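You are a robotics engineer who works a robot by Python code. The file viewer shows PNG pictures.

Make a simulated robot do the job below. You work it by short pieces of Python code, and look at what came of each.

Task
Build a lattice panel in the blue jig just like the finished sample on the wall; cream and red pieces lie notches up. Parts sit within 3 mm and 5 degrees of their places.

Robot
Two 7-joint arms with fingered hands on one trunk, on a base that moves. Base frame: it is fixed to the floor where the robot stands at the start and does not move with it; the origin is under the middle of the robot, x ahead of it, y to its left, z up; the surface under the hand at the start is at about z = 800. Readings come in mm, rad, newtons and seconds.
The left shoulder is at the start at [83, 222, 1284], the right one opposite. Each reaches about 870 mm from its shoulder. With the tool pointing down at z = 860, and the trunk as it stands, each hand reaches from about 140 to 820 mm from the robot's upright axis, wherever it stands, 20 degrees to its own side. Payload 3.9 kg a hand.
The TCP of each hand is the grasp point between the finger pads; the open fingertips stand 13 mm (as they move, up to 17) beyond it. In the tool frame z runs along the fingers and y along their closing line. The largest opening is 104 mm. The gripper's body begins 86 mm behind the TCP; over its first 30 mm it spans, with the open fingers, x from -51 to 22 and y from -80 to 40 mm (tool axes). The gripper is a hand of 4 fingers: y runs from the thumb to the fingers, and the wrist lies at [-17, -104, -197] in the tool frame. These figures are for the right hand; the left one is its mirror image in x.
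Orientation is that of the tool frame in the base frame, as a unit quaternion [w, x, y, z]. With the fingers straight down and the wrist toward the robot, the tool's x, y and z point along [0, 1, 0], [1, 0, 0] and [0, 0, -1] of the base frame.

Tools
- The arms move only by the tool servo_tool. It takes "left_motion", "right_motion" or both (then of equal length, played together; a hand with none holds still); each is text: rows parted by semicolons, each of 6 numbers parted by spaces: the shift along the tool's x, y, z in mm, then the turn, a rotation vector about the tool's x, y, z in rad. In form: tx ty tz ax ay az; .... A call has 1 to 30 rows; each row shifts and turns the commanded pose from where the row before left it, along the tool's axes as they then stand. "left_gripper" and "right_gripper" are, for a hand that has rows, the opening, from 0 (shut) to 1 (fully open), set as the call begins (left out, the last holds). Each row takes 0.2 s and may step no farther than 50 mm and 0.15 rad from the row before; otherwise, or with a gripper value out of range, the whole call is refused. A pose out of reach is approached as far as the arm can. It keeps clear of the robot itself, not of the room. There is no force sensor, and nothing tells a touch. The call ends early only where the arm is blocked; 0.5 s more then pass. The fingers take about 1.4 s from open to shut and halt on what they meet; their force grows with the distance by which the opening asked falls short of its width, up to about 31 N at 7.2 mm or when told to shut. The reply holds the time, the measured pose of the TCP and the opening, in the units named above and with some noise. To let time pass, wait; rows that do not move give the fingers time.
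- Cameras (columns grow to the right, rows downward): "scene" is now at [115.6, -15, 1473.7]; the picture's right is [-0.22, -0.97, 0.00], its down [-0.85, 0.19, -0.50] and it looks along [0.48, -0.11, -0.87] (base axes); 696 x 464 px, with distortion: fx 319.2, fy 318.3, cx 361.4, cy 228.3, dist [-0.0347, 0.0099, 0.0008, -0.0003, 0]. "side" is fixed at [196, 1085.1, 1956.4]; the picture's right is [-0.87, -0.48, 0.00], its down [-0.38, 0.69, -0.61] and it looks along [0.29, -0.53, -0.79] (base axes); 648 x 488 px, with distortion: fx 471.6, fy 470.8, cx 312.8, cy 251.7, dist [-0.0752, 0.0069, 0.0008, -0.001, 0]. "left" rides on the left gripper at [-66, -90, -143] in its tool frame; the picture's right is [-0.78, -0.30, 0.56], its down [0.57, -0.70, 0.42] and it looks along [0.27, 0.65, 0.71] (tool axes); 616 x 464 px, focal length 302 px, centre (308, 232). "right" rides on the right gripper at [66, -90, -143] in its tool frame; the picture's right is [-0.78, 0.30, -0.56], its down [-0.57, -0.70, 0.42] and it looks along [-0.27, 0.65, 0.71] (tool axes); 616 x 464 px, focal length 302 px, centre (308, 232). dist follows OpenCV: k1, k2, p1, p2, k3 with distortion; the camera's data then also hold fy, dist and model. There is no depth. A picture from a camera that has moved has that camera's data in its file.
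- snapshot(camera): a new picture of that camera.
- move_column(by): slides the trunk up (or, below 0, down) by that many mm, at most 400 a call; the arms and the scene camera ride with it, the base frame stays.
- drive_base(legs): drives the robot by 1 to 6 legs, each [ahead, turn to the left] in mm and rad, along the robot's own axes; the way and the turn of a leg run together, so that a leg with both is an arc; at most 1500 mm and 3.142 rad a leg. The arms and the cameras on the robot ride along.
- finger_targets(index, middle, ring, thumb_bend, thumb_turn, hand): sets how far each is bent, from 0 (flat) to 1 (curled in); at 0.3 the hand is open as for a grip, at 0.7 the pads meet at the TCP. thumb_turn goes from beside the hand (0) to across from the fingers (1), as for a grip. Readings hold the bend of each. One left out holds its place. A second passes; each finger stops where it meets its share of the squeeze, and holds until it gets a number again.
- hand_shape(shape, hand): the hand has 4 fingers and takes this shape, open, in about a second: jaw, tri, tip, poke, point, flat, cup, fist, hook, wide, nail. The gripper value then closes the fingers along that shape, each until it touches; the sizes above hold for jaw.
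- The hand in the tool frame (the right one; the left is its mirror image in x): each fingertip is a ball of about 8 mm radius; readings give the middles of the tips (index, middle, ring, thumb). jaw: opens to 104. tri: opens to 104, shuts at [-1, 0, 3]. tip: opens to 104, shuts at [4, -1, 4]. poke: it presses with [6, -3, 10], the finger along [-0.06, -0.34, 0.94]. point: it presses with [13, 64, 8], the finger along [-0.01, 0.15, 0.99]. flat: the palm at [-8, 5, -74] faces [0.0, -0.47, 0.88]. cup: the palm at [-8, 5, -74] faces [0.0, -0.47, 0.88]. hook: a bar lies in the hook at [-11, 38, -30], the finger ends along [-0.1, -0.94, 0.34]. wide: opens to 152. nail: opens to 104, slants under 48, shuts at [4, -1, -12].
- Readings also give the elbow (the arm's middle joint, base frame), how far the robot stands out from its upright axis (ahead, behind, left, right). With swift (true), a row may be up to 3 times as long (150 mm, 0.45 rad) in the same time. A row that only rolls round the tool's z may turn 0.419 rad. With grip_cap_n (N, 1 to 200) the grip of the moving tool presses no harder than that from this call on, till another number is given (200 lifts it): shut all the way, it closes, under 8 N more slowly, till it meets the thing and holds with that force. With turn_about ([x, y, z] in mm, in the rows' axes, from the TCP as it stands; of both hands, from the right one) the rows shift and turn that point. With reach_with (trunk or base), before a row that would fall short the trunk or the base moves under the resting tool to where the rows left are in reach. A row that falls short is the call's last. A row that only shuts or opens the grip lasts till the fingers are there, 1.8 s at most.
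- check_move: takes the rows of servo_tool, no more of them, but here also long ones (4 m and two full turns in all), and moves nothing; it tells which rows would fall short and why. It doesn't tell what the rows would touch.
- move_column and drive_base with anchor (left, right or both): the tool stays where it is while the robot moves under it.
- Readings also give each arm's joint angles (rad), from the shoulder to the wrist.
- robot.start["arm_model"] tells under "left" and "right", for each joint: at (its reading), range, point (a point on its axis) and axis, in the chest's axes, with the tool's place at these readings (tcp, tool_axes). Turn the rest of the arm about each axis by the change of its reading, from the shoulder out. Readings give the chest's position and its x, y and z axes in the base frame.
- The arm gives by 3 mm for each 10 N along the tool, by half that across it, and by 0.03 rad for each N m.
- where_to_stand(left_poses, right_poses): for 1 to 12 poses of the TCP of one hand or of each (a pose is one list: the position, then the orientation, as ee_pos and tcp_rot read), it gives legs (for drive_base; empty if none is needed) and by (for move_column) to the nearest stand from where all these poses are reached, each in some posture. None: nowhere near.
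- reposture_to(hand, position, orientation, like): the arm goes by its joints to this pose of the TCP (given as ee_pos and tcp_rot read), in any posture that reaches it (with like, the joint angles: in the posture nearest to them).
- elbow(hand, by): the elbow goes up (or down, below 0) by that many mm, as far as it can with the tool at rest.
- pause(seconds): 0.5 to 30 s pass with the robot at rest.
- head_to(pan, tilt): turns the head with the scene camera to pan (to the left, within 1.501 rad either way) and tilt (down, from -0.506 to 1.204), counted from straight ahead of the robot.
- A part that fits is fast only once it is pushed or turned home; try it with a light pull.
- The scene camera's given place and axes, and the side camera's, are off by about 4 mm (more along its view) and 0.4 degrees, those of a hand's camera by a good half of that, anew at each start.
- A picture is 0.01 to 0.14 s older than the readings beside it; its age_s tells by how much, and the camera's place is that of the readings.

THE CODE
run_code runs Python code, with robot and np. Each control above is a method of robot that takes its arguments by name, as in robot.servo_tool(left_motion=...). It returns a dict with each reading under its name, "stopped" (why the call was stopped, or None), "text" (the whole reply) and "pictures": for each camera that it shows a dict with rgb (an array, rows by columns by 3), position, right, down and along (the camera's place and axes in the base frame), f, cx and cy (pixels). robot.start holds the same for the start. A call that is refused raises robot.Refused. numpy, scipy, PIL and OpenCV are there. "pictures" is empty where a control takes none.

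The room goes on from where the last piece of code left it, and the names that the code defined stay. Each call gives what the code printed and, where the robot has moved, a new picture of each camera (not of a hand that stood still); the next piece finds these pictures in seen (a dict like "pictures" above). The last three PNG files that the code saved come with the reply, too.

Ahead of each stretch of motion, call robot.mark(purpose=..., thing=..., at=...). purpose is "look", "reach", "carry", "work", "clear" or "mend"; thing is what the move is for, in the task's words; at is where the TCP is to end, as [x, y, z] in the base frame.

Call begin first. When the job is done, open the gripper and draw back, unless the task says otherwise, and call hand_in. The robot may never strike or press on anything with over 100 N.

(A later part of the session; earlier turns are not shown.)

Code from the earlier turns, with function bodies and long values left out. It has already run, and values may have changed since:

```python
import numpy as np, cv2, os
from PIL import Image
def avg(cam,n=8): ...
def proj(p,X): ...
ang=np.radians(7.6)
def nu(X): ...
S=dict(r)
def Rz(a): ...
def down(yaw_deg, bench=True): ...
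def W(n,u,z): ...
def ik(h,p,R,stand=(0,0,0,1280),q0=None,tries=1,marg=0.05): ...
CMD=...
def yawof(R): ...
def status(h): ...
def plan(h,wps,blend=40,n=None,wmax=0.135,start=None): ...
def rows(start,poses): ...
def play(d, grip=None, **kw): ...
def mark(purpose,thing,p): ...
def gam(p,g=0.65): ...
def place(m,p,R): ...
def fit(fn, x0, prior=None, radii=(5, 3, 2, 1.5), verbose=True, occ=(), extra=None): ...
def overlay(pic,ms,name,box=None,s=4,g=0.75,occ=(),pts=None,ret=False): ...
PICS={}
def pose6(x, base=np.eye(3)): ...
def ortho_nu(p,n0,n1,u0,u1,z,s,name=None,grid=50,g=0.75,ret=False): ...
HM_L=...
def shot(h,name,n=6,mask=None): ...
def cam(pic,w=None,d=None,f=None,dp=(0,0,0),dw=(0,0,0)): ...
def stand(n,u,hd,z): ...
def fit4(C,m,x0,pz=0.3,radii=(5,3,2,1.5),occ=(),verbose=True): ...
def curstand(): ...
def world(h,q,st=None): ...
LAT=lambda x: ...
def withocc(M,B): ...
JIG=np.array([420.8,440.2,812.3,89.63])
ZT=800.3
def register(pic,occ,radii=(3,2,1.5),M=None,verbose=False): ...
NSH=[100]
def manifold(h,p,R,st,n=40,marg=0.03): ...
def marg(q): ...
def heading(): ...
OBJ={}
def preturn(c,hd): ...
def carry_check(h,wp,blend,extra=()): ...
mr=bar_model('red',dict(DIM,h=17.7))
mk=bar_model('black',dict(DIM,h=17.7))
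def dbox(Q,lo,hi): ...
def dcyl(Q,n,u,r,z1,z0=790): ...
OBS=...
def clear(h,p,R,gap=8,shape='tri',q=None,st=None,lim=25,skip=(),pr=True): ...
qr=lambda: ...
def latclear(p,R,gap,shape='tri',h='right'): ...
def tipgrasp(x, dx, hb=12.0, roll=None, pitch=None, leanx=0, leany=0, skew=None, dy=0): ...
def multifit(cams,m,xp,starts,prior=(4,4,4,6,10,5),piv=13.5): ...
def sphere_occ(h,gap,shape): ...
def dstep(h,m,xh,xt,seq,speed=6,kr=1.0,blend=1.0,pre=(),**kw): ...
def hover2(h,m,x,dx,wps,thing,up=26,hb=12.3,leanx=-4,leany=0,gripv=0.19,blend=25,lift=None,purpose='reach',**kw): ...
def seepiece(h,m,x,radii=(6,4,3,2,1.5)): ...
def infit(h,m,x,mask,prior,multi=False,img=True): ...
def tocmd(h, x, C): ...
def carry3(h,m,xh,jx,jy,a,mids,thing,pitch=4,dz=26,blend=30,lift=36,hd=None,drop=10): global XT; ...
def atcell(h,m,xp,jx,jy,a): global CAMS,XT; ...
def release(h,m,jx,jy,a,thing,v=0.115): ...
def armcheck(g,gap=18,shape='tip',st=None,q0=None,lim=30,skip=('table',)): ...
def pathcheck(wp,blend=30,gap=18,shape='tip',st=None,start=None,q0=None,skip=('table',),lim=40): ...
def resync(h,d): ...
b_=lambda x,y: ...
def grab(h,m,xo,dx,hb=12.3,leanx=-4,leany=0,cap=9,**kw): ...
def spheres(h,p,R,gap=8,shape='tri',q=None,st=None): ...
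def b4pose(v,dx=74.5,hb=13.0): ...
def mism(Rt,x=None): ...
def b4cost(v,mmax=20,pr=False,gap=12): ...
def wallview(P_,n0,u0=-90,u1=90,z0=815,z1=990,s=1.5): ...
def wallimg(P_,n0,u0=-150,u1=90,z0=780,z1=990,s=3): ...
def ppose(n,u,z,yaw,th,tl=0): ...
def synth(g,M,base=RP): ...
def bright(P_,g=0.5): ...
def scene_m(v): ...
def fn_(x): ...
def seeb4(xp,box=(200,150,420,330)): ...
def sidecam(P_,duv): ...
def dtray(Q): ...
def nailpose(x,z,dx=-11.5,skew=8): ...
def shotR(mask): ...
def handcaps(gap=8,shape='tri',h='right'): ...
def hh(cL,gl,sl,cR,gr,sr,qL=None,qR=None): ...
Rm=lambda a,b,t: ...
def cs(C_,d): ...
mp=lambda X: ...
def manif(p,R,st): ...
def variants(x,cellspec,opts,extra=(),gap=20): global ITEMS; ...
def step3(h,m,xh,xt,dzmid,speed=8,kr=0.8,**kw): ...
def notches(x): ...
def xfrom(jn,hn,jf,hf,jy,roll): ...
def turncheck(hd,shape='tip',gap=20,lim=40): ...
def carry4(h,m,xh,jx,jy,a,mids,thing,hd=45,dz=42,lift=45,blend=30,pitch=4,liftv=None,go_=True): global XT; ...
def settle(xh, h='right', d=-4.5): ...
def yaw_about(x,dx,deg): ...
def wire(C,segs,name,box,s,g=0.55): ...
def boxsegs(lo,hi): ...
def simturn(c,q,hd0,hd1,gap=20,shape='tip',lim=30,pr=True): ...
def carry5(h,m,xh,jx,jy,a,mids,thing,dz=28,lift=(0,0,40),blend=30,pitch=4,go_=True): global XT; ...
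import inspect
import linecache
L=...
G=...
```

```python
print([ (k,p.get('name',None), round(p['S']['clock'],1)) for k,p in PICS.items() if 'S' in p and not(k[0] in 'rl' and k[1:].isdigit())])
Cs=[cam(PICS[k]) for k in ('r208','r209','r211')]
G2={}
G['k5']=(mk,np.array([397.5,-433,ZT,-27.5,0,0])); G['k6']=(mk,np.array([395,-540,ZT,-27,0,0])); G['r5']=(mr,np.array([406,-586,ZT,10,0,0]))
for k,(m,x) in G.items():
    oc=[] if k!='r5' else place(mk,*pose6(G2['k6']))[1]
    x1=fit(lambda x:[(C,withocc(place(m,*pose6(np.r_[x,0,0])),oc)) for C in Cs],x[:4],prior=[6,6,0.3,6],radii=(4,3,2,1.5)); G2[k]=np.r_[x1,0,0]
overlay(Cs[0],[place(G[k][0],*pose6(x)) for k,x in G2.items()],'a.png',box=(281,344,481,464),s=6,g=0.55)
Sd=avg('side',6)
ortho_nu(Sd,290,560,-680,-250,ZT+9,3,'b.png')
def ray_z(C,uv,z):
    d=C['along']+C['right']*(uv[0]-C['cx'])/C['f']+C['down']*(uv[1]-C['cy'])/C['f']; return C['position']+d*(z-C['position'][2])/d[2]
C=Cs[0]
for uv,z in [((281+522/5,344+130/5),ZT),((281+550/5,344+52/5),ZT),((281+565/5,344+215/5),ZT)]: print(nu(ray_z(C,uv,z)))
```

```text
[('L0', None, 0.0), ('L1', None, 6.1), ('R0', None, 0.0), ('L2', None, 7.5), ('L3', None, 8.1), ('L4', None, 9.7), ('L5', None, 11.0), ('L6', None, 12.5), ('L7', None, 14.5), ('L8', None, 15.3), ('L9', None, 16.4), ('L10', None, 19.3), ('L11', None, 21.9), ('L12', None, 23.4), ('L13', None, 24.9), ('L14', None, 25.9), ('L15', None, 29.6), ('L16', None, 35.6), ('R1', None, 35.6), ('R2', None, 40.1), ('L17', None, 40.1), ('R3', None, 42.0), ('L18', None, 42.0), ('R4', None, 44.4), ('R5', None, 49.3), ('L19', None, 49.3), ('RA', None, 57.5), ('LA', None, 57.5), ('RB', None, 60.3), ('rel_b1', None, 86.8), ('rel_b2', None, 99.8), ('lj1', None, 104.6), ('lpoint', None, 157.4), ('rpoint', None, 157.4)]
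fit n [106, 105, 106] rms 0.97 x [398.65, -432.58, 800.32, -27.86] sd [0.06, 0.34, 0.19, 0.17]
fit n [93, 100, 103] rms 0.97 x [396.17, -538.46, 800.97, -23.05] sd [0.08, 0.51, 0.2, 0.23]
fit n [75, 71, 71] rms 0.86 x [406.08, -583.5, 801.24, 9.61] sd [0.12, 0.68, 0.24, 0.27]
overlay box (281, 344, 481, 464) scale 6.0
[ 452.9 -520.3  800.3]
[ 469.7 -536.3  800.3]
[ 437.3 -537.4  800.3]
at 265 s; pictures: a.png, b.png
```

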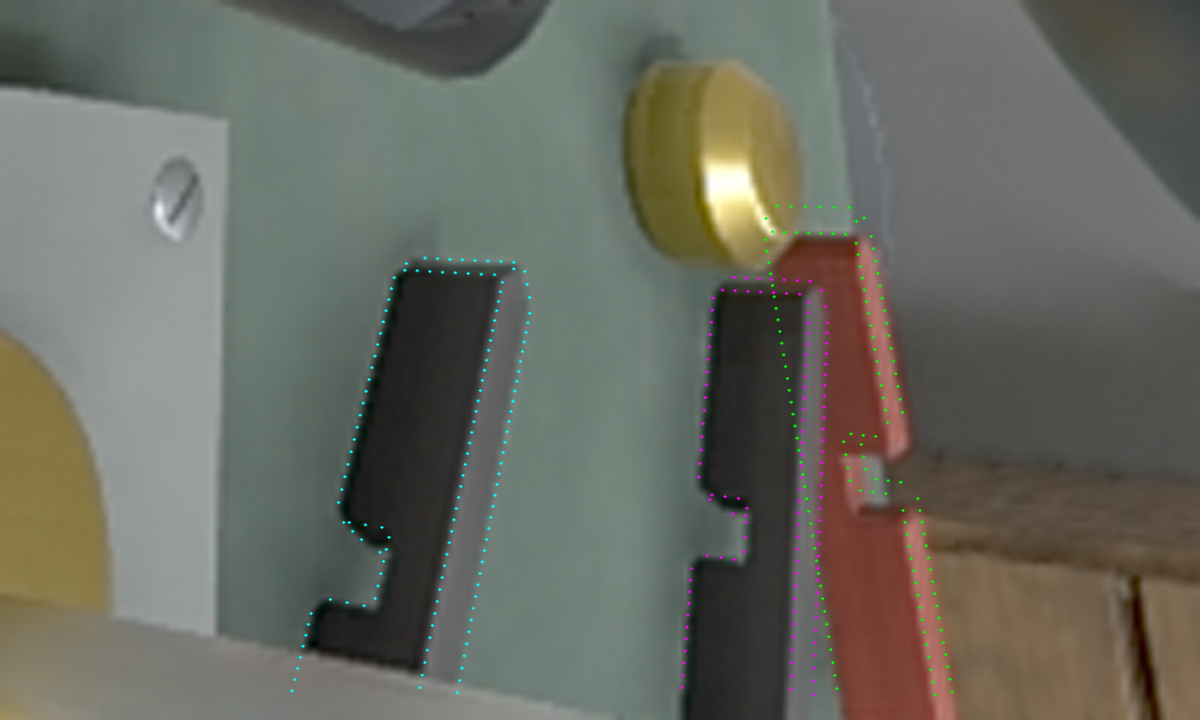

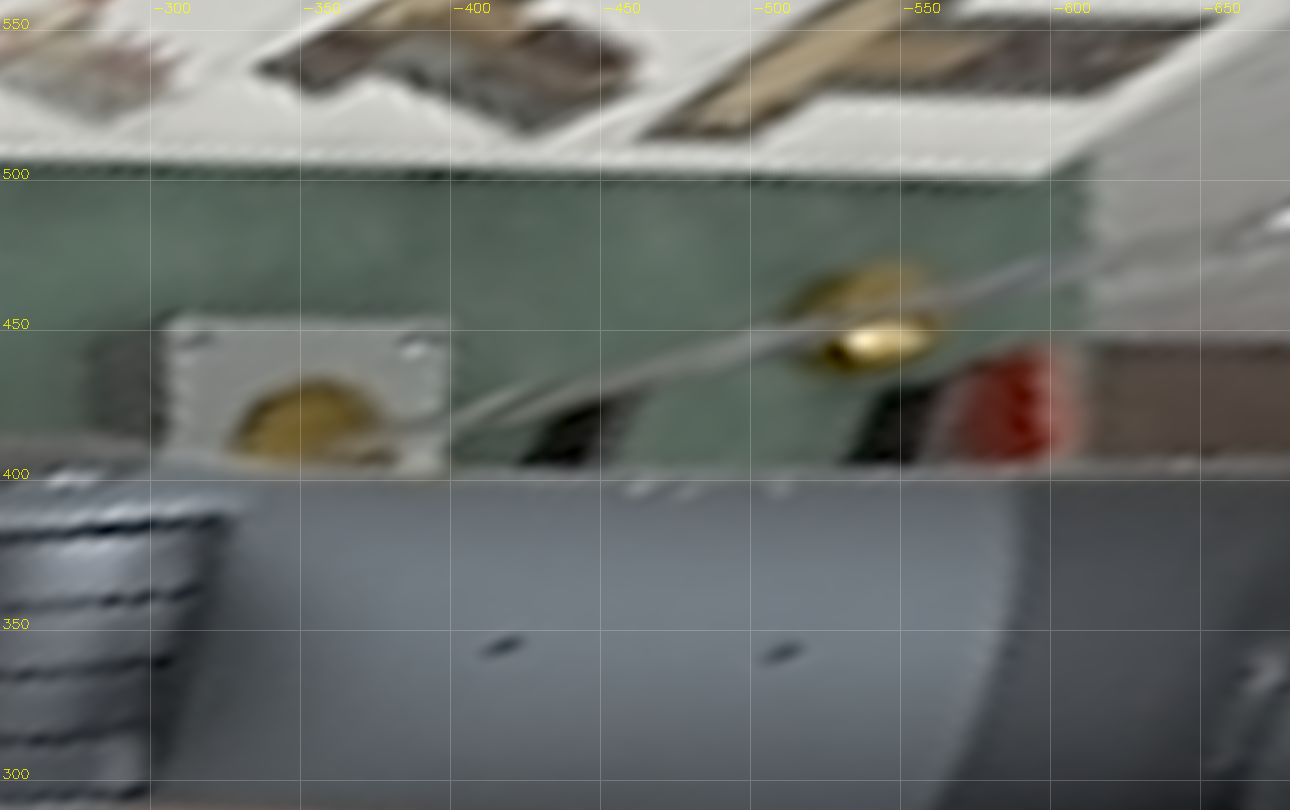

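```python
OBJ['k5']=np.array([398.7,-432.6,ZT,152.1,0,0]); OBJ['k6']=np.array([395,-539,ZT,155.5,0,0]); OBJ['r5']=np.array([402,-586,ZT,189.8,0,0])
OBS['cap2']=lambda Q:dcyl(Q,453.5,-537,17,819)
def pieceobs(k,L=42):
    def f(Q):
        x=OBJ[k]; a=np.radians(x[3]); d=Q[:,:2]-x[:2]; X=np.c_[d@[np.cos(a),np.sin(a)],d@[-np.sin(a),np.cos(a)],Q[:,2]-ZT]
        return dbox(X,np.array([-L,-4,0]),np.array([L,4,18]))
    return f
OBS['k6']=pieceobs('k6'); OBS['r5']=pieceobs('r5')
print('k5'); variants(OBJ['k5'],(-68,-34,135),[(dx,lx,0,25) for dx in(-15.5,15.5) for lx in(-4,0)])
f=OBS.pop('r5')
print('r5'); variants(OBJ['r5'],(-68,34,45),[(dx,lx,0,25) for dx in(-12,13,15) for lx in(-4,2)])
x=OBJ['r5'].copy(); x[3]-=180
print('r5 other'); variants(x,(-68,34,45),[(dx,lx,0,25) for dx in(-12,13) for lx in(-4,)])
f2=OBS.pop('k6')
print('k6'); variants(OBJ['k6'],(-68,34,135),[(dx,lx,0,25) for dx in(-15.5,15.5) for lx in(-4,0)],extra=[(mr,-68,34,45)])
OBS['k6']=f2; OBS['r5']=f
for k,dx in (('k5',-15.5),('r5',13),('k6',-15.5)):
  g=tipgrasp(OBJ[k],dx,12.3,leanx=-4)
  for hd in (10,-6,-20,-35):
    print(k,'heading',hd); manif(*g,stand(0,0,hd,1278))
```

```text
-12, -4, 0, 25) yaw 75 {'cap2': (20.0, 'index'), 'k6': (1.1, 'index')} tab 3.0 | yaw 20 {'index': 4.9, 'middle': 25.4, 'thumb': 7.1} {'index': 1.7, 'middle': 25.4, 'thumb': 5.9}
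(-12, 2, 0, 25) yaw 75 {'cap2': (18.9, 'index'), 'k6': (-0.0, 'index')} tab 2.7 | yaw 20 {'index': 3.8, 'middle': 23.9, 'thumb': 7.7} {'index': 0.8, 'middle': 23.9, 'thumb': 6.4}
(13, -4, 0, 25) yaw 75 {'k6': (14.4, 'index')} tab 3.0 | yaw 20 {'index': 5.8, 'middle': 28.0, 'thumb': 3.1} {'index': 4.5, 'middle': 28.0, 'thumb': 0.3}
(13, 2, 0, 25) yaw 75 {'k6': (12.6, 'index')} tab 2.7 | yaw 20 {'index': 5.4, 'middle': 25.7, 'thumb': 4.3} {'index': 4.2, 'middle': 25.7, 'thumb': 1.5}
(15, -4, 0, 25) yaw 75 {'k6': (15.5, 'index')} tab 3.0 | yaw 20 {'index': 4.4, 'middle': 28.5, 'thumb': 2.0} {'index': 3.1, 'middle': 28.5, 'thumb': -0.7}
(15, 2, 0, 25) yaw 75 {'k6': (13.7, 'index')} tab 2.7 | yaw 20 {'index': 4.1, 'middle': 26.2, 'thumb': 3.3} {'index': 2.9, 'middle': 26.2, 'thumb': 0.2}
r5 other
(-12, -4, 0, 25) yaw -105 {'k6': (10.1, 'thumb')} tab 3.0 | yaw 20 {'index': 4.9, 'middle': 25.4, 'thumb': 7.1} {'index': 1.7, 'middle': 25.4, 'thumb': 5.9}
(13, -4, 0, 25) yaw -105 {'cap2': (15.8, 'thumb'), 'k6': (-1.5, 'thumb')} tab 3.0 | yaw 20 {'index': 5.8, 'middle': 28.0, 'thumb': 3.1} {'index': 4.5, 'middle': 28.0, 'thumb': 0.3}
k6
(-15.5, -4, 0, 25) yaw 40 {'cap2': (6.7, 'index')} tab 3.0 | yaw 110 {'index': 2.6, 'middle': 25.4, 'thumb': 2.4} {'index': -1.1, 'middle': 25.4, 'thumb': 0.7}
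(-15.5, 0, 0, 25) yaw 40 {'cap2': (6.6, 'index')} tab 3.3 | yaw 110 {'index': 1.8, 'middle': 24.4, 'thumb': 2.5} {'index': -1.1, 'middle': 24.4, 'thumb': 0.8}
(15.5, -4, 0, 25) yaw 40 {} tab 3.0 | yaw 110 {'index': 2.5, 'middle': 25.9, 'thumb': 2.7} {'index': 0.8, 'middle': 25.9, 'thumb': 0.1}
(15.5, 0, 0, 25) yaw 40 {} tab 3.3 | yaw 110 {'index': 2.5, 'middle': 24.9, 'thumb': 2.8} {'index': 0.8, 'middle': 24.9, 'thumb': 1.2}
k5 heading 10
   [ 0.02  0.05  1.01  1.76  0.73 -1.72 -1.32] m 0.29 elbow [ 136. -243.  991.] {}
   [ 0.45  1.77 -1.46  1.58 -2.83 -0.48 -2.09] m 0.03 elbow [ 194. -483. 1316.] {}
   [ 0.45  1.77 -1.46  1.58 -2.83 -0.48 -2.09] m 0.03 elbow [ 194. -483. 1316.] {}
   [ 1.22  1.67 -2.4   1.49 -2.47 -0.6  -2.35] m 0.17 elbow [ 238. -466. 1329.] {}
   [ 1.29  1.63 -2.52  1.47 -2.39 -0.63 -2.39] m 0.05 elbow [ 248. -461. 1330.] {}
k5 heading -6
   [ 0.31 -0.09  0.89  1.64  0.43 -1.74 -1.42] m 0.27 elbow [ 156. -231. 1008.] {}
   [ 0.03  1.37 -0.58  1.73  1.9  -0.52 -0.91] m 0.79 elbow [  47. -511. 1206.] {}
   [ 1.31  1.4  -2.2   1.48 -2.83 -0.44 -2.01] m 0.03 elbow [ 181. -493. 1312.] {}
   [ 1.46  1.28 -2.49  1.41 -2.47 -0.54 -2.24] m 0.07 elbow [ 214. -476. 1322.] {}
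   [ 1.47  1.27 -2.52  1.41 -2.44 -0.55 -2.26] m 0.05 elbow [ 217. -474. 1323.] {}
k5 heading -20
   [ 0.46 -0.18  0.7   1.46  0.32 -1.66 -1.43] m 0.22 elbow [ 142. -241. 1028.] {}
   [ 0.51  1.14 -0.93  1.6   1.76 -0.63 -0.83] m 0.92 elbow [  27. -504. 1172.] {}
   [ 1.45  1.02 -2.26  1.33 -2.83 -0.46 -1.9 ] m 0.03 elbow [ 164. -482. 1301.] {}
   [ 1.54  0.9  -2.5   1.26 -2.46 -0.56 -2.11] m 0.06 elbow [ 193. -461. 1310.] {}
   [ 1.55  0.88 -2.53  1.25 -2.42 -0.58 -2.13] m 0.04 elbow [ 196. -458. 1311.] {}
k5 heading -35
   [ 0.59 -0.23  0.46  1.18  0.33 -1.54 -1.39] m 0.17 elbow [ 113. -266. 1052.] {}
   [ 0.74  0.74 -0.99  1.34  1.63 -0.81 -0.88] m 1.15 elbow [  13. -467. 1132.] {}
   [ 1.01  0.83 -1.4   1.33  2.02 -0.6  -0.97] m 0.84 elbow [  41. -488. 1192.] {}
   [ 1.55  0.52 -2.42  1.01 -2.63 -0.62 -1.88] m 0.15 elbow [ 155. -435. 1282.] {}
   [ 1.57  0.47 -2.52  0.98 -2.48 -0.66 -1.94] m 0.04 elbow [ 164. -425. 1284.] {}
r5 heading 10
   [ 0.19  0.81  0.84  0.69  0.93 -1.88 -2.1 ] m 0.13 elbow [ 215. -413. 1102.] {'k6': (13.6, 'index'), 'r5': (5.5, 'thumb')}
   [-0.01  1.08  0.15  0.73  1.77 -1.62 -2.02] m 0.39 elbow [ 179. -456. 1144.] {'k6': (13.6, 'index'), 'r5': (5.5, 'thumb')}
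   [ 0.64  1.18 -2.22  0.27 -2.63 -1.57 -2.42] m 0.23 elbow [ 269. -431. 1178.] {'k6': (13.6, 'index'), 'r5': (5.5, 'thumb')}
   [ 0.32  1.33 -1.03  0.57  2.71 -1.45 -2.24] m 0.16 elbow [ 228. -461. 1200.] {'k6': (13.6, 'index'), 'r5': (5.5, 'thumb')}
   [ 0.35  1.33 -1.09  0.55  2.75 -1.45 -2.26] m 0.11 elbow [ 231. -460. 1200.] {'k6': (13.6, 'index'), 'r5': (5.5, 'thumb')}
r5 heading -6
   [ 0.62  0.74  0.42  0.44  0.92 -1.76 -2.11] m 0.24 elbow [ 208. -432. 1137.] {'k6': (13.6, 'index'), 'r5': (5.5, 'thumb')}
   [ 0.57  0.98 -0.47  0.53  1.86 -1.57 -2.04] m 0.43 elbow [ 182. -461. 1158.] {'k6': (13.6, 'index'), 'r5': (5.5, 'thumb')}
   [ 0.58  0.99 -0.51  0.52  1.89 -1.57 -2.04] m 0.44 elbow [ 183. -461. 1160.] {'k6': (13.6, 'index'), 'r5': (5.5, 'thumb')}
   [ 0.79  0.98 -1.19  0.3   2.44 -1.53 -2.19] m 0.26 elbow [ 219. -447. 1175.] {'k6': (13.6, 'index'), 'r5': (5.5, 'thumb')}
   [ 0.76  1.01 -1.11  0.36  2.38 -1.52 -2.16] m 0.33 elbow [ 211. -454. 1177.] {'k6': (13.6, 'index'), 'r5': (5.5, 'thumb')}
r5 heading -20
  none
r5 heading -35
  none
k6 heading 10
   [ 0.03  0.41  1.05  1.34  0.89 -1.72 -1.47] m 0.29 elbow [ 157. -340. 1024.] {'cap2': (6.2, 'index'), 'k6': (5.5, 'thumb'), 'r5': (9.4, 'thumb')}
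   [-0.33  1.54 -0.42  1.22  2.82 -0.79 -1.75] m 0.04 elbow [ 142. -495. 1255.] {'cap2': (6.2, 'index'), 'k6': (5.5, 'thumb'), 'r5': (9.4, 'thumb')}
   [ 0.55  1.64 -1.66  1.11 -2.83 -0.86 -2.1 ] m 0.03 elbow [ 214. -479. 1284.] {'cap2': (6.2, 'index'), 'k6': (5.5, 'thumb'), 'r5': (9.4, 'thumb')}
   [ 1.03  1.5  -2.46  1.01 -2.39 -0.99 -2.29] m 0.11 elbow [ 264. -456. 1286.] {'cap2': (6.2, 'index'), 'k6': (5.5, 'thumb'), 'r5': (9.4, 'thumb')}
   [ 0.99  1.53 -2.37  1.03 -2.45 -0.97 -2.27] m 0.19 elbow [ 258. -460. 1287.] {'cap2': (6.2, 'index'), 'k6': (5.5, 'thumb'), 'r5': (9.4, 'thumb')}
k6 heading -6
   [ 0.45  0.24  1.01  1.22  0.49 -1.76 -1.59] m 0.25 elbow [ 185. -327. 1039.] {'cap2': (6.2, 'index'), 'k6': (5.5, 'thumb'), 'r5': (9.4, 'thumb')}
   [ 0.24  1.35 -0.68  1.27  2.31 -0.82 -1.42] m 0.55 elbow [  82. -509. 1206.] {'cap2': (6.2, 'index'), 'k6': (5.5, 'thumb'), 'r5': (9.4, 'thumb')}
   [ 0.58  1.44 -1.22  1.21  2.7  -0.75 -1.62] m 0.16 elbow [ 118. -511. 1244.] {'cap2': (6.2, 'index'), 'k6': (5.5, 'thumb'), 'r5': (9.4, 'thumb')}
   [ 1.23  1.27 -2.33  1.01 -2.7  -0.85 -2.08] m 0.16 elbow [ 205. -482. 1281.] {'cap2': (6.2, 'index'), 'k6': (5.5, 'thumb'), 'r5': (9.4, 'thumb')}
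   [ 1.27  1.22 -2.45  0.99 -2.59 -0.88 -2.13] m 0.12 elbow [ 215. -476. 1282.] {'cap2': (6.2, 'index'), 'k6': (5.5, 'thumb'), 'r5': (9.4, 'thumb')}
k6 heading -20
   [ 0.66  0.14  0.85  1.    0.37 -1.66 -1.61] m 0.35 elbow [ 170. -341. 1069.] {'cap2': (6.2, 'index'), 'k6': (5.5, 'thumb'), 'r5': (9.4, 'thumb')}
   [ 0.56  1.02 -0.75  1.13  1.96 -0.96 -1.28] m 0.90 elbow [  57. -493. 1158.] {'cap2': (6.2, 'index'), 'k6': (5.5, 'thumb'), 'r5': (9.4, 'thumb')}
   [ 0.8   1.11 -1.21  1.09  2.36 -0.83 -1.42] m 0.51 elbow [  82. -505. 1203.] {'cap2': (6.2, 'index'), 'k6': (5.5, 'thumb'), 'r5': (9.4, 'thumb')}
   [ 1.35  0.87 -2.45  0.81 -2.64 -0.9  -1.99] m 0.11 elbow [ 184. -466. 1260.] {'cap2': (6.2, 'index'), 'k6': (5.5, 'thumb'), 'r5': (9.4, 'thumb')}
   [ 1.35  0.87 -2.44  0.81 -2.65 -0.9  -1.98] m 0.12 elbow [ 183. -467. 1260.] {'cap2': (6.2, 'index'), 'k6': (5.5, 'thumb'), 'r5': (9.4, 'thumb')}
k6 heading -35
   [ 0.95  0.13  0.63  0.49  0.42 -1.41 -1.62] m 0.45 elbow [ 140. -384. 1135.] {'cap2': (6.2, 'index'), 'k6': (5.5, 'thumb'), 'r5': (9.4, 'thumb')}
   [ 0.91  0.57 -0.85  0.69  1.83 -1.1  -1.39] m 0.65 elbow [  81. -447. 1150.] {'cap2': (6.2, 'index'), 'k6': (5.5, 'thumb'), 'r5': (9.4, 'thumb')}
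   [ 1.16  0.32 -1.75  0.06  2.83 -1.18 -1.71] m 0.03 elbow [ 155. -393. 1168.] {'cap2': (6.2, 'index'), 'k6': (5.5, 'thumb'), 'r5': (9.4, 'thumb')}
   [ 1.01  0.61 -1.14  0.65  2.13 -1.02 -1.45] m 0.62 elbow [  90. -454. 1171.] {'cap2': (6.2, 'index'), 'k6': (5.5, 'thumb'), 'r5': (9.4, 'thumb')}
   [ 1.22  0.36 -2.35  0.17 -2.83 -1.13 -1.75] m 0.03 elbow [ 147. -408. 1175.] {'cap2': (6.2, 'index'), 'k6': (5.5, 'thumb'), 'r5': (9.4, 'thumb')}
at 265 s; pictures: none, as the robot has not moved
```

```python
variants(OBJ['k5'],(-68,-34,135),[(dx,lx,0,25) for dx in(-15.5,15.5) for lx in(-4,)])
g=tipgrasp(OBJ['k5'],-15.5,12.3,leanx=-4); print(nu(g[0]),yawof(g[1])); c=CMD['right']
up=(c[0]+[0,0,36],c[1],14)
print('no turn')
q=pathcheck([up,(W(420,-100,885),down(20)),(W(300,-260,880),down(25)),(W(310,-430,875),g[1]),(g[0]+[0,0,45],g[1],25),(g[0],g[1],12)],40,18,lim=30); print(marg(q).min(),nu(world('right',q)[2][3]))
for hd in (25,10,-6):
    P1=(W(265,-350,880),g[1]); pre=preturn(P1,hd); print('hd',hd,'pre',nu(pre[0]),round(yawof(pre[1])))
    q=pathcheck([up,(pre[0],pre[1])],40,14,lim=30)
    c2_,st_=simturn(pre,q,heading(),hd)
    q2=pathcheck([(W(330,-440,875),g[1]),(g[0]+[0,0,45],g[1],25),(g[0],g[1],8)],30,18,st=st_,start=c2_,q0=q,lim=30); print('   elbow',nu(world('right',q2,st_)[2][3]),marg(q).min().round(2),marg(q2).min().round(2))
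```

```text
(-15.5, -4, 0, 25) yaw 37 {} tab 3.0 | yaw 110 {'index': 2.9, 'middle': 25.4, 'thumb': 2.4} {'index': -0.8, 'middle': 25.4, 'thumb': 0.7}
(15.5, -4, 0, 25) yaw 37 {'rodplate': (21.4, 'index')} tab 3.0 | yaw 110 {'index': 2.5, 'middle': 25.9, 'thumb': 2.5} {'index': 0.8, 'middle': 25.9, 'thumb': -0.2}
[ 415.7 -442.2  815.9] 37.04643456461073
no turn
29 rows; end q [-0.86  0.18  1.11  1.63  1.54 -1.27 -1.3 ] e 0.1 {'cone': (29.6, 'thumb', [427.0, 46.0, 882.0])}
0.2905099188469972 [  81.3 -303.4 1094.3]
hd 25 pre [ 369.6 -236.7  880. ] 57
17 rows; end q [-1.06  2.13 -0.84  2.07 -1.59 -1.09  2.95] e 21.8 {'rod': (23.6, 'fore', [378.0, -170.0, 880.0]), 'cone': (25.2, 'thumb', [398.0, 6.0, 878.0])}
   turn {'rod': (26.3, 'wrist', 45)}
12 rows; end q [-0.03  1.89 -1.52  1.73 -1.56 -0.68  2.95] e 69.5 {}
   elbow [ 276.4 -429.  1343.2] 0.05 0.05
hd 10 pre [ 418.4 -132.6  880. ] 72
15 rows; end q [-1.1   0.38  0.48  2.42  1.34 -1.02 -0.94] e 0.0 {'cone': (26.0, 'thumb', [426.0, 18.0, 879.0])}
   turn {'rod': (14.2, 'wr6', 38)}
12 rows; end q [-0.54  0.68  0.4   1.78  1.41 -1.05 -0.97] e 0.1 {}
   elbow [  15.8 -408.7 1088.2] 0.05 0.61
hd -6 pre [438.8 -11.7 880. ] 88
13 rows; end q [-1.1   1.67  0.    2.21  0.04  0.11  0.86] e 0.3 {'cone': (27.6, 'thumb', [439.0, 8.0, 880.0])}
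   turn {'rod': (15.8, 'wrist', 20), 'cone': (29.0, 'index', 45)}
12 rows; end q [ 0.23  1.43 -1.05  1.46 -0.39  0.46  1.39] e 0.1 {}
   elbow [  67.1 -512.8 1220.9] 0.05 1.05
at 265 s; pictures: none, as the robot has not moved
```

```python
def qpath(wp,blend,st=None,start=None,q0=None,every=2):
    st=st or curstand(); q=qr() if q0 is None else q0
    for i,(p,R) in enumerate(plan('right',wp,blend,start=start)):
        q0_=q; e,q=ik('right',p,R,st,q0=q)
        if i%every==0: print(i,nu(p).round(),np.round(q,2),'m %.2f dq %.2f e %.1f'%(marg(q).min(),np.abs(q-q0_).max(),e),nu(world('right',q,st)[2][3]).round())
    return q
wp=[up,(W(440,-60,890),down(15)),(W(310,-255,882),down(15)),(W(315,-425,875),g[1]),(g[0]+[0,0,40],g[1],25),(g[0]+[0,0,26],g[1],12)]
qpath(wp,50); pathcheck(wp,50,18)
carry_check('right',wp,50,[(g[0],g[1],30)])
for k,dx in (('r5',13),('k6',15.5),('k6',-15.5)):
    g_=tipgrasp(OBJ[k],dx,12.3,leanx=-4)
    for hd in (45,30):
        Q=manifold('right',*g_,stand(0,0,hd,1278)); print(k,dx,hd,len(Q), None if len(Q)==0 else np.round(Q[np.argmax([marg(q).min() for q in Q])],2))
```

```text
0 [443. 379. 847.] [ 0.47  0.03 -0.89  1.18 -0.55 -1.55  1.33] m 0.43 dq 0.02 e 0.1 [ 292.   19. 1029.]
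2 [443. 361. 876.] [ 0.42  0.08 -0.87  1.36 -0.56 -1.62  1.25] m 0.39 dq 0.14 e 0.0 [ 297.   -0. 1022.]
4 [442. 273. 879.] [ 0.18  0.25 -0.83  1.74 -0.57 -1.63  1.2 ] m 0.37 dq 0.18 e 0.0 [ 293.  -89. 1002.]
6 [442. 186. 882.] [-0.07  0.43 -0.76  2.04 -0.54 -1.59  1.19] m 0.42 dq 0.14 e 0.0 [ 278. -179. 1008.]
8 [441.  98. 885.] [-0.35  0.62 -0.63  2.29 -0.47 -1.46  1.22] m 0.23 dq 0.15 e 0.1 [ 255. -271. 1044.]
10 [440.  11. 888.] [-0.71  0.79 -0.4   2.45 -0.36 -1.22  1.28] m 0.07 dq 0.19 e 0.2 [ 220. -352. 1117.]
12 [427. -75. 889.] [-1.1   1.13 -0.2   2.46 -0.39 -0.93  1.67] m 0.05 dq 0.74 e 11.6 [ 242. -400. 1242.]
14 [ 381. -149.  886.] [-1.04  2.19 -0.7   2.46 -0.8  -1.12  2.95] m 0.05 dq 0.19 e 0.3 [ 430. -252. 1388.]
16 [ 332. -222.  883.] [ 0.49  2.07 -2.52  2.32 -1.26 -1.06  2.95] m 0.05 dq 1.42 e 1.0 [ 374. -316. 1389.]
18 [ 312. -306.  880.] [-1.1   1.89 -1.03  2.14 -1.27 -1.28  2.95] m 0.05 dq 1.50 e 28.5 [ 385. -324. 1355.]
20 [ 315. -392.  876.] [-1.1   1.81 -1.12  1.87 -1.46 -1.31  2.95] m 0.05 dq 0.14 e 53.1 [ 369. -341. 1346.]
22 [ 358. -432.  867.] [-1.1   1.8  -1.06  1.74 -1.47 -1.25  2.95] m 0.05 dq 0.04 e 72.4 [ 368. -342. 1343.]
24 [ 405. -440.  858.] [-1.1   1.81 -0.97  1.7  -1.41 -1.16  2.95] m 0.05 dq 0.05 e 83.6 [ 372. -338. 1344.]
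26 [ 416. -442.  842.] [-1.1   1.77 -0.91  1.65 -1.41 -1.09  2.95] m 0.05 dq 0.02 e 84.2 [ 366. -345. 1337.]
27 rows; end q [-1.1   1.77 -0.91  1.65 -1.41 -1.09  2.95] e 84.2 {'rod': (36.9, 'ring', [312.0, -306.0, 880.0]), 'cone': (35.6, 'thumb', [440.0, 11.0, 888.0])}
28 right hand would fall short: row 18, 19, 20, 21, 22, 23, 24, 25, 26 (row 18: joint 3, 7 at its end (1 is at the shoulder); short by 18.0 mm and 0.017 rad; another posture of the arm reaches the last pose; with reach_with the robot looks for a place from which the rows are in reach)
r5 13 45 0 None
r5 13 30 0 None
k6 15.5 45 24 [-0.49  1.45 -1.81  1.17  1.47  1.43  0.3 ]
k6 15.5 30 29 [-0.27  1.7  -1.64  1.38  1.16  1.13  0.29]
k6 -15.5 45 21 [-0.49  1.41 -1.8   1.02  1.46  1.43  0.4 ]
k6 -15.5 30 30 [-0.25  1.66 -1.62  1.25  1.11  1.13  0.4 ]
at 265 s; pictures: scene, side
```

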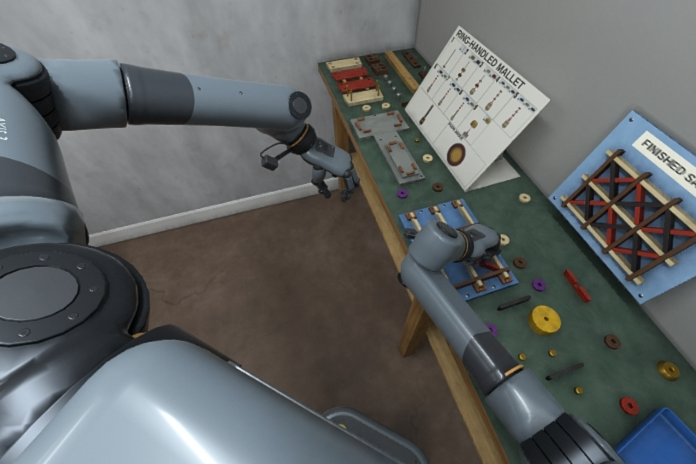

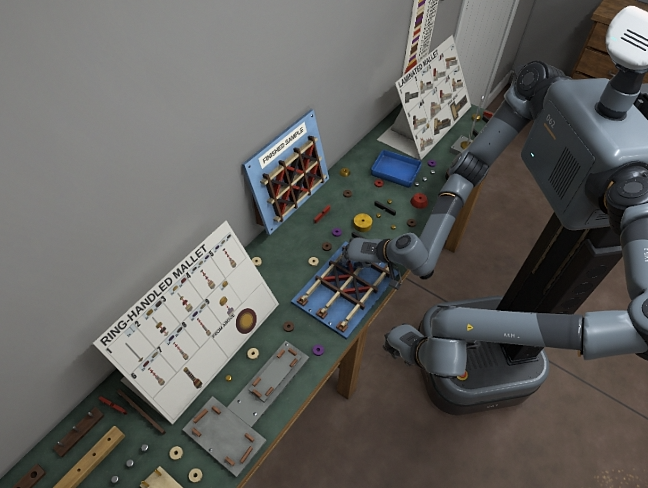

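```python
def pathq(wp,blend=30,gap=18,shape='tip',st=None,start=None,q0=None,lim=35,skip=('table',)):
    st=st or curstand(); ps=plan('right',wp,blend,start=start); q=qr() if q0 is None else q0; worst={}; mm=9; dq=0; em=0; q6=-9
    for p,R in ps:
        q_=q; e,q=ik('right',p,R,st,q0=q); mm=min(mm,marg(q).min()); dq=max(dq,np.abs(q-q_).max()); em=max(em,e); q6=max(q6,q[5])
        for k,v in clear('right',p,R,gap,shape,q,st,skip=skip,pr=False).items():
            if k not in worst or v[0]<worst[k][0]: worst[k]=v
    print('  ',len(ps),'rows q',np.round(q,2),'marg %.2f dq %.2f e %.1f q6max %.2f'%(mm,dq,em,q6),'elbow',nu(world('right',q,st)[2][3]).round(),{k:v for k,v in worst.items() if v[0]<lim}); return q
for hd,P,yw in ((-35,(285,-310,890),30),(-25,(285,-310,890),30),(-25,(295,-295,890),20),(-15,(300,-290,890),20)):
    P1=(W(*P),down(yw)); pre=preturn(P1,hd); print('hd',hd,'pre',nu(pre[0]),round(yawof(pre[1])))
    q=pathq([up,(pre[0],pre[1])],30,14)
    c2_,st_=simturn(pre,q,heading(),hd,lim=45)
    q2=pathq([(W(330,-425,880),g[1]),(g[0]+[0,0,42],g[1],25),(g[0],g[1],8)],40,18,st=st_,start=c2_,q0=q,lim=45)
```

```text
hd -35 pre [353.6 229.7 890. ] 110
   15 rows q [ 0.21  0.98 -0.8   2.26  0.85 -0.93 -0.1 ] marg 0.25 dq 0.18 e 0.2 q6max -0.93 elbow [ 418. -213. 1111.] {}
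   turn {'rod': (42.8, 'fore', 32), 'cone': (37.7, 'index', 12)}
   12 rows q [ 0.65  0.66 -0.82  1.32  1.49 -0.91 -0.89] marg 0.30 dq 0.23 e 0.2 q6max -0.87 elbow [   9. -449. 1108.] {'rodplate': (36.2, 'index')}
hd -25 pre [388.  164.6 890. ] 100
   14 rows q [-0.02  1.2  -0.66  2.37  0.8  -0.77  0.02] marg 0.15 dq 0.21 e 0.2 q6max -0.77 elbow [ 406. -279. 1157.] {}
   turn {'cone': (37.7, 'index', 25)}
   12 rows q [ 0.47  0.92 -0.76  1.51  1.56 -0.81 -0.83] marg 0.20 dq 0.29 e 0.2 q6max -0.68 elbow [   9. -477. 1126.] {'rodplate': (36.2, 'index')}
hd -25 pre [377.3 179.1 890. ] 90
   13 rows q [-0.08  1.04 -0.66  2.37  0.54 -0.89  0.24] marg 0.14 dq 0.18 e 0.2 q6max -0.89 elbow [ 379. -274. 1117.] {}
   turn {'cone': (37.7, 'index', 22)}
   12 rows q [ 0.47  0.91 -0.75  1.51  1.55 -0.82 -0.83] marg 0.18 dq 0.36 e 0.2 q6max -0.69 elbow [   9. -476. 1124.] {'rodplate': (36.2, 'index')}
hd -15 pre [400.7 117.5 890. ] 80
   12 rows q [-0.36  1.18 -0.49  2.44  0.44 -0.76  0.4 ] marg 0.07 dq 0.22 e 0.2 q6max -0.76 elbow [ 356. -327. 1162.] {}
   turn {'cone': (37.7, 'index', 30)}
   12 rows q [ 0.28  1.17 -0.69  1.64  1.7  -0.66 -0.83] marg 0.11 dq 0.57 e 0.2 q6max -0.37 elbow [  23. -500. 1164.] {'rod': (42.5, 'ring'), 'rodplate': (36.2, 'index')}
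at 265 s; pictures: none, as the robot has not moved
```

```python
def simturnL(hd0,hd1,lim=80):
    s=curstand(); o=np.array([s[0],s[1],0]); worst={}; c=CMD['left']; q=np.array(S['left_joint angles']); h0=heading()
    for a in np.linspace(hd0,hd1,25):
        D=Rz(np.radians(a-h0)); p=o+D@(c[0]-o); R=D@c[1]; st_=(s[0],s[1],np.radians(a)-ang,s[3])
        for k,v in clear('left',p,R,20,'tri',q,st_,skip=('table',),pr=False).items():
            if k not in worst or v[0]<worst[k][0]: worst[k]=v+(round(a),)
    print('   left turn',{k:v for k,v in worst.items() if v[0]<lim})
hd=-30; simturnL(45,hd)
P1=(W(290,-320,888),down(31)); pre=preturn(P1,hd); print('hd',hd,'pre',nu(pre[0]),round(yawof(pre[1])))
wpA=[up,(pre[0],pre[1])]
q=pathq(wpA,25,14)
c2_,st_=simturn(pre,q,heading(),hd,lim=45)
wpB=[(W(340,-425,878),g[1]),(g[0]+[0,0,40],g[1],25),(g[0]+[0,0,26],g[1],12)]
q2=pathq(wpB+[(g[0],g[1],8)],40,18,st=st_,start=c2_,q0=q,lim=45)
print(carry_check('right',wpA,25))
ps=plan('right',wpA,25); print([nu(p).round().tolist() for p,R in ps[:6]]); print([latclear(p,R,14,'tip') for p,R in ps[:5]])
```

```text
left turn {'wall': (45.2, 'fore', -30), 'sample': (22.0, 'fore', -27)}
hd -30 pre [383.2 200.2 888. ] 106
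   15 rows q [ 0.13  1.1  -0.73  2.29  0.89 -0.85 -0.09] marg 0.23 dq 0.20 e 0.2 q6max -0.85 elbow [ 418. -243. 1135.] {}
   turn {'rod': (35.6, 'ring', -24), 'cone': (35.7, 'index', 17)}
   11 rows q [ 0.56  0.79 -0.79  1.42  1.52 -0.87 -0.85] marg 0.29 dq 0.25 e 0.3 q6max -0.80 elbow [   7. -464. 1114.] {'rodplate': (36.2, 'index')}
15 every row is in reach
True
[[443.0, 379.0, 846.0], [443.0, 379.0, 860.0], [440.0, 370.0, 875.0], [435.0, 356.0, 877.0], [430.0, 341.0, 878.0], [425.0, 326.0, 879.0]]
[{'index': 8.5, 'middle': 43.4, 'thumb': 2.3}, {'index': 20.5, 'middle': 56.6, 'thumb': 14.8}, {'index': 34.4, 'middle': 71.9, 'thumb': 30.4}, {'index': 36.3, 'middle': 73.7, 'thumb': 32.8}, {'index': 38.4, 'middle': 74.1, 'thumb': 34.3}]
at 265 s; pictures: scene, side
```

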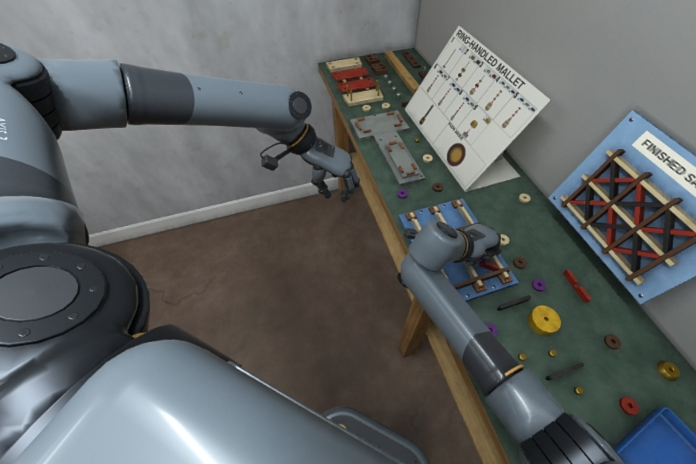

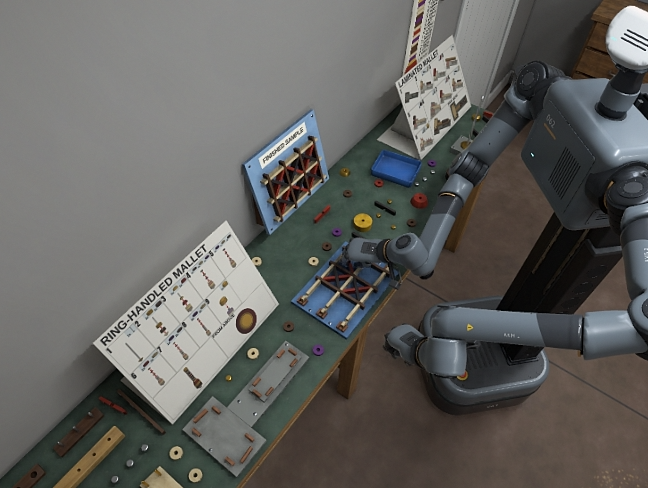

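```python
cl=CMD['left']; qL=np.array(S['left_joint angles']); print(nu(cl[0]),yawof(cl[1]),cl[1][:,2],qL,nu(np.array(S['left_elbow'])))
def camof(h,c):
    sx=1 if h=='right' else -1; p,R=c
    return dict(position=p+R@[66*sx,-90,-143],right=R@np.array([-0.78,0.30*sx,-0.56*sx]),down=R@np.array([-0.57*sx,-0.70,0.42]),along=R@np.array([-0.27*sx,0.65,0.71]),f=302,cx=308,cy=232)
def pj(C,X):
    d=X-C['position']; return np.array([C['cx']+C['f']*d@C['right']/(d@C['along']),C['cy']+C['f']*d@C['down']/(d@C['along'])])
def simturnL(hd0,hd1,lim=100,c=None,q=None):
    s=curstand(); o=np.array([s[0],s[1],0]); worst={}; c=c or CMD['left']; q=np.array(S['left_joint angles']) if q is None else q; h0=heading()
    for a in np.linspace(hd0,hd1,25):
        D=Rz(np.radians(a-h0)); p=o+D@(c[0]-o); R=D@c[1]; st_=(s[0],s[1],np.radians(a)-ang,s[3])
        for k,v in clear('left',p,R,20,'tri',q,st_,skip=('table',),pr=False).items():
            if k not in worst or v[0]<worst[k][0]: worst[k]=v+(round(a),)
    print('   left turn',{k:v for k,v in worst.items() if v[0]<lim})
for P,yw in [((165,590,936),-22),((175,520,930),-12),((200,500,930),-12),((210,480,925),-8),((190,470,925),-5)]:
    c2=(W(*P),Rz(np.radians(yw+22))@cl[1]); q=qL
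    for p,R in plan('left',[(c2[0]+0.01,c2[1])],10): e,q=ik('left',p,R,curstand(),q0=q)
    C=camof('left',c2); print(P,yw,'q',np.round(q,2),'elbow',nu(world('left',q)[2][3]).round(),'cam',nu(C['position']).round(),[pj(C,W(n_,u_,825)).round().tolist() for n_,u_ in((352,338),(489,338),(352,542),(489,542))])
    simturnL(45,-30,c=c2,q=q)
print(HM_L)
```

```text
[165.2 590.7 935.8] -21.982402531975513 [ 0.  0. -1.] [ 1.115  1.464 -1.471  1.763  2.211 -0.684 -1.04 ] [-186.7  492.5 1312.1]
(165, 590, 936) -22 q [ 1.12  1.47 -1.47  1.77  2.21 -0.68 -1.03] elbow [-189.  493. 1309.] cam [  57.  562. 1079.] [[395.0, 76.0], [329.0, 70.0], [297.0, 202.0], [251.0, 171.0]]
   left turn {'wall': (45.5, 'fore', -30), 'tray': (92.5, 'middle', -30), 'sample': (22.6, 'fore', -27)}
(175, 520, 930) -12 q [ 1.23  1.55 -1.72  2.11  1.69 -0.37 -0.37] elbow [-204.  485. 1329.] cam [  73.  474. 1073.] [[400.0, 104.0], [338.0, 78.0], [280.0, 227.0], [245.0, 179.0]]
   left turn {'tray': (86.5, 'middle', -27), 'yellow': (93.5, 'middle', -2), 'sample': (92.5, 'fore', -24)}
(200, 500, 930) -12 q [ 1.27  1.48 -1.77  2.13  1.48 -0.34 -0.14] elbow [-187.  492. 1325.] cam [  98.  454. 1073.] [[402.0, 123.0], [338.0, 93.0], [276.0, 250.0], [242.0, 195.0]]
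   left turn {'signL': (80.4, 'middle', -30), 'tray': (86.5, 'middle', -24), 'yellow': (93.5, 'middle', 1)}
(210, 480, 925) -8 q [ 1.2   1.46 -1.76  2.18  1.09 -0.33  0.27] elbow [-186.  493. 1313.] cam [ 112.  427. 1068.] [[406.0, 134.0], [343.0, 94.0], [270.0, 258.0], [240.0, 196.0]]
   left turn {'signL': (75.8, 'middle', -30), 'tray': (81.5, 'middle', -24), 'yellow': (88.5, 'middle', 4)}
(190, 470, 925) -5 q [ 1.1   1.53 -1.72  2.24  0.9  -0.33  0.43] elbow [-209.  485. 1311.] cam [  95.  412. 1068.] [[397.0, 130.0], [342.0, 89.0], [263.0, 246.0], [239.0, 185.0]]
   left turn {'signL': (96.3, 'middle', -30), 'tray': (81.5, 'middle', -24), 'yellow': (88.5, 'middle', 1), 'cone': (94.4, 'thumb', -24)}
[[(0, 268), (120, 190), (210, 162), (285, 195), (328, 260), (305, 300), (288, 300), (300, 310), (340, 312), (347, 345), (335, 365), (245, 385), (180, 325), (70, 464), (0, 464)]]
at 265 s; pictures: none, as the robot has not moved
```

```python
c2=(W(192,525,931),Rz(np.radians(8))@cl[1]); q=qL
pl=plan('left',[(c2[0],c2[1],12)],10)
for p,R in pl: e,q=ik('left',p,R,curstand(),q0=q)
print(np.round(q,2),len(pl)); simturnL(45,-30,c=c2,q=q)
pr=plan('right',wpA,25); pl=[cl]*(len(pr)-len(pl)-1)+pl+[pl[-1]]
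t=robot.check_move(left_motion=rows(cl,pl),right_motion=rows(CMD['right'],pr))['text']; print(t.split('\n')[0]); assert t.startswith('every row')
mark('reach','black piece',g[0])
play({'left':pl,'right':pr}); status('right'); status('left'); PARKL=CMD['left']
turncheck(hd,gap=18); simturnL(45,hd)
NSH[0]+=1; A=shot('left','l%d'%NSH[0],n=6,mask=HM_L); CL,_=register(A,[]); overlay(CL,[LAT(JIG)],'b.png',box=(220,60,450,260),s=6,g=0.6)
```

```text
[ 1.23  1.49 -1.68  2.05  1.77 -0.41 -0.44] 7
   left turn {'wall': (97.3, 'fore', -30), 'signL': (84.7, 'middle', -30), 'tray': (87.5, 'middle', -27), 'yellow': (94.5, 'middle', 1), 'sample': (84.0, 'fore', -24)}
every row is in reach
right t 268.3 nu [383.6 200.7 888.4] yaw 106.43 err [0.4 0.5 0.4] rot [-0.03  0.46  0.26] gap 14.4 stopped None
   tips [[8.0, 13.0, 4.0], [-10.8, -4.0, -46.1], [-29.8, -6.4, -53.6], [0.1, -15.3, 3.1]] q [0.188, 1.152, -0.798, 2.288, 0.909, -0.792, -0.058] elbow [ 430.  -240.8 1150.9] chest [-2.4, 1.2, 1280.8]
left t 268.3 nu [191.2 524.7 931.3] yaw -14.26 err [-0.8 -0.3  0.3] rot [-0.28 -0.19 -0.27] gap 19.8 stopped None
   tips [[-7.8, 17.9, 4.4], [11.4, 17.7, 3.8], [30.0, -7.0, -54.2], [0.5, -18.5, 2.3]] q [1.197, 1.494, -1.644, 2.054, 1.772, -0.417, -0.459] elbow [-192.1  491.2 1316.6] chest [-2.4, 1.2, 1280.8]
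turn {'rod': (35.5, 'ring', -24), 'cone': (35.7, 'index', 17)}
   left turn {'wall': (99.1, 'fore', -30), 'signL': (84.0, 'middle', -30), 'tray': (87.5, 'middle', -27), 'yellow': (94.5, 'middle', 1), 'sample': (85.1, 'fore', -24)}
 reg left [-0.2 -0.5  1.3] [0.01 0.04 0.01]
overlay box (220, 60, 450, 260) scale 6.0
at 268 s; pictures: scene, right, left, side, b.png
```

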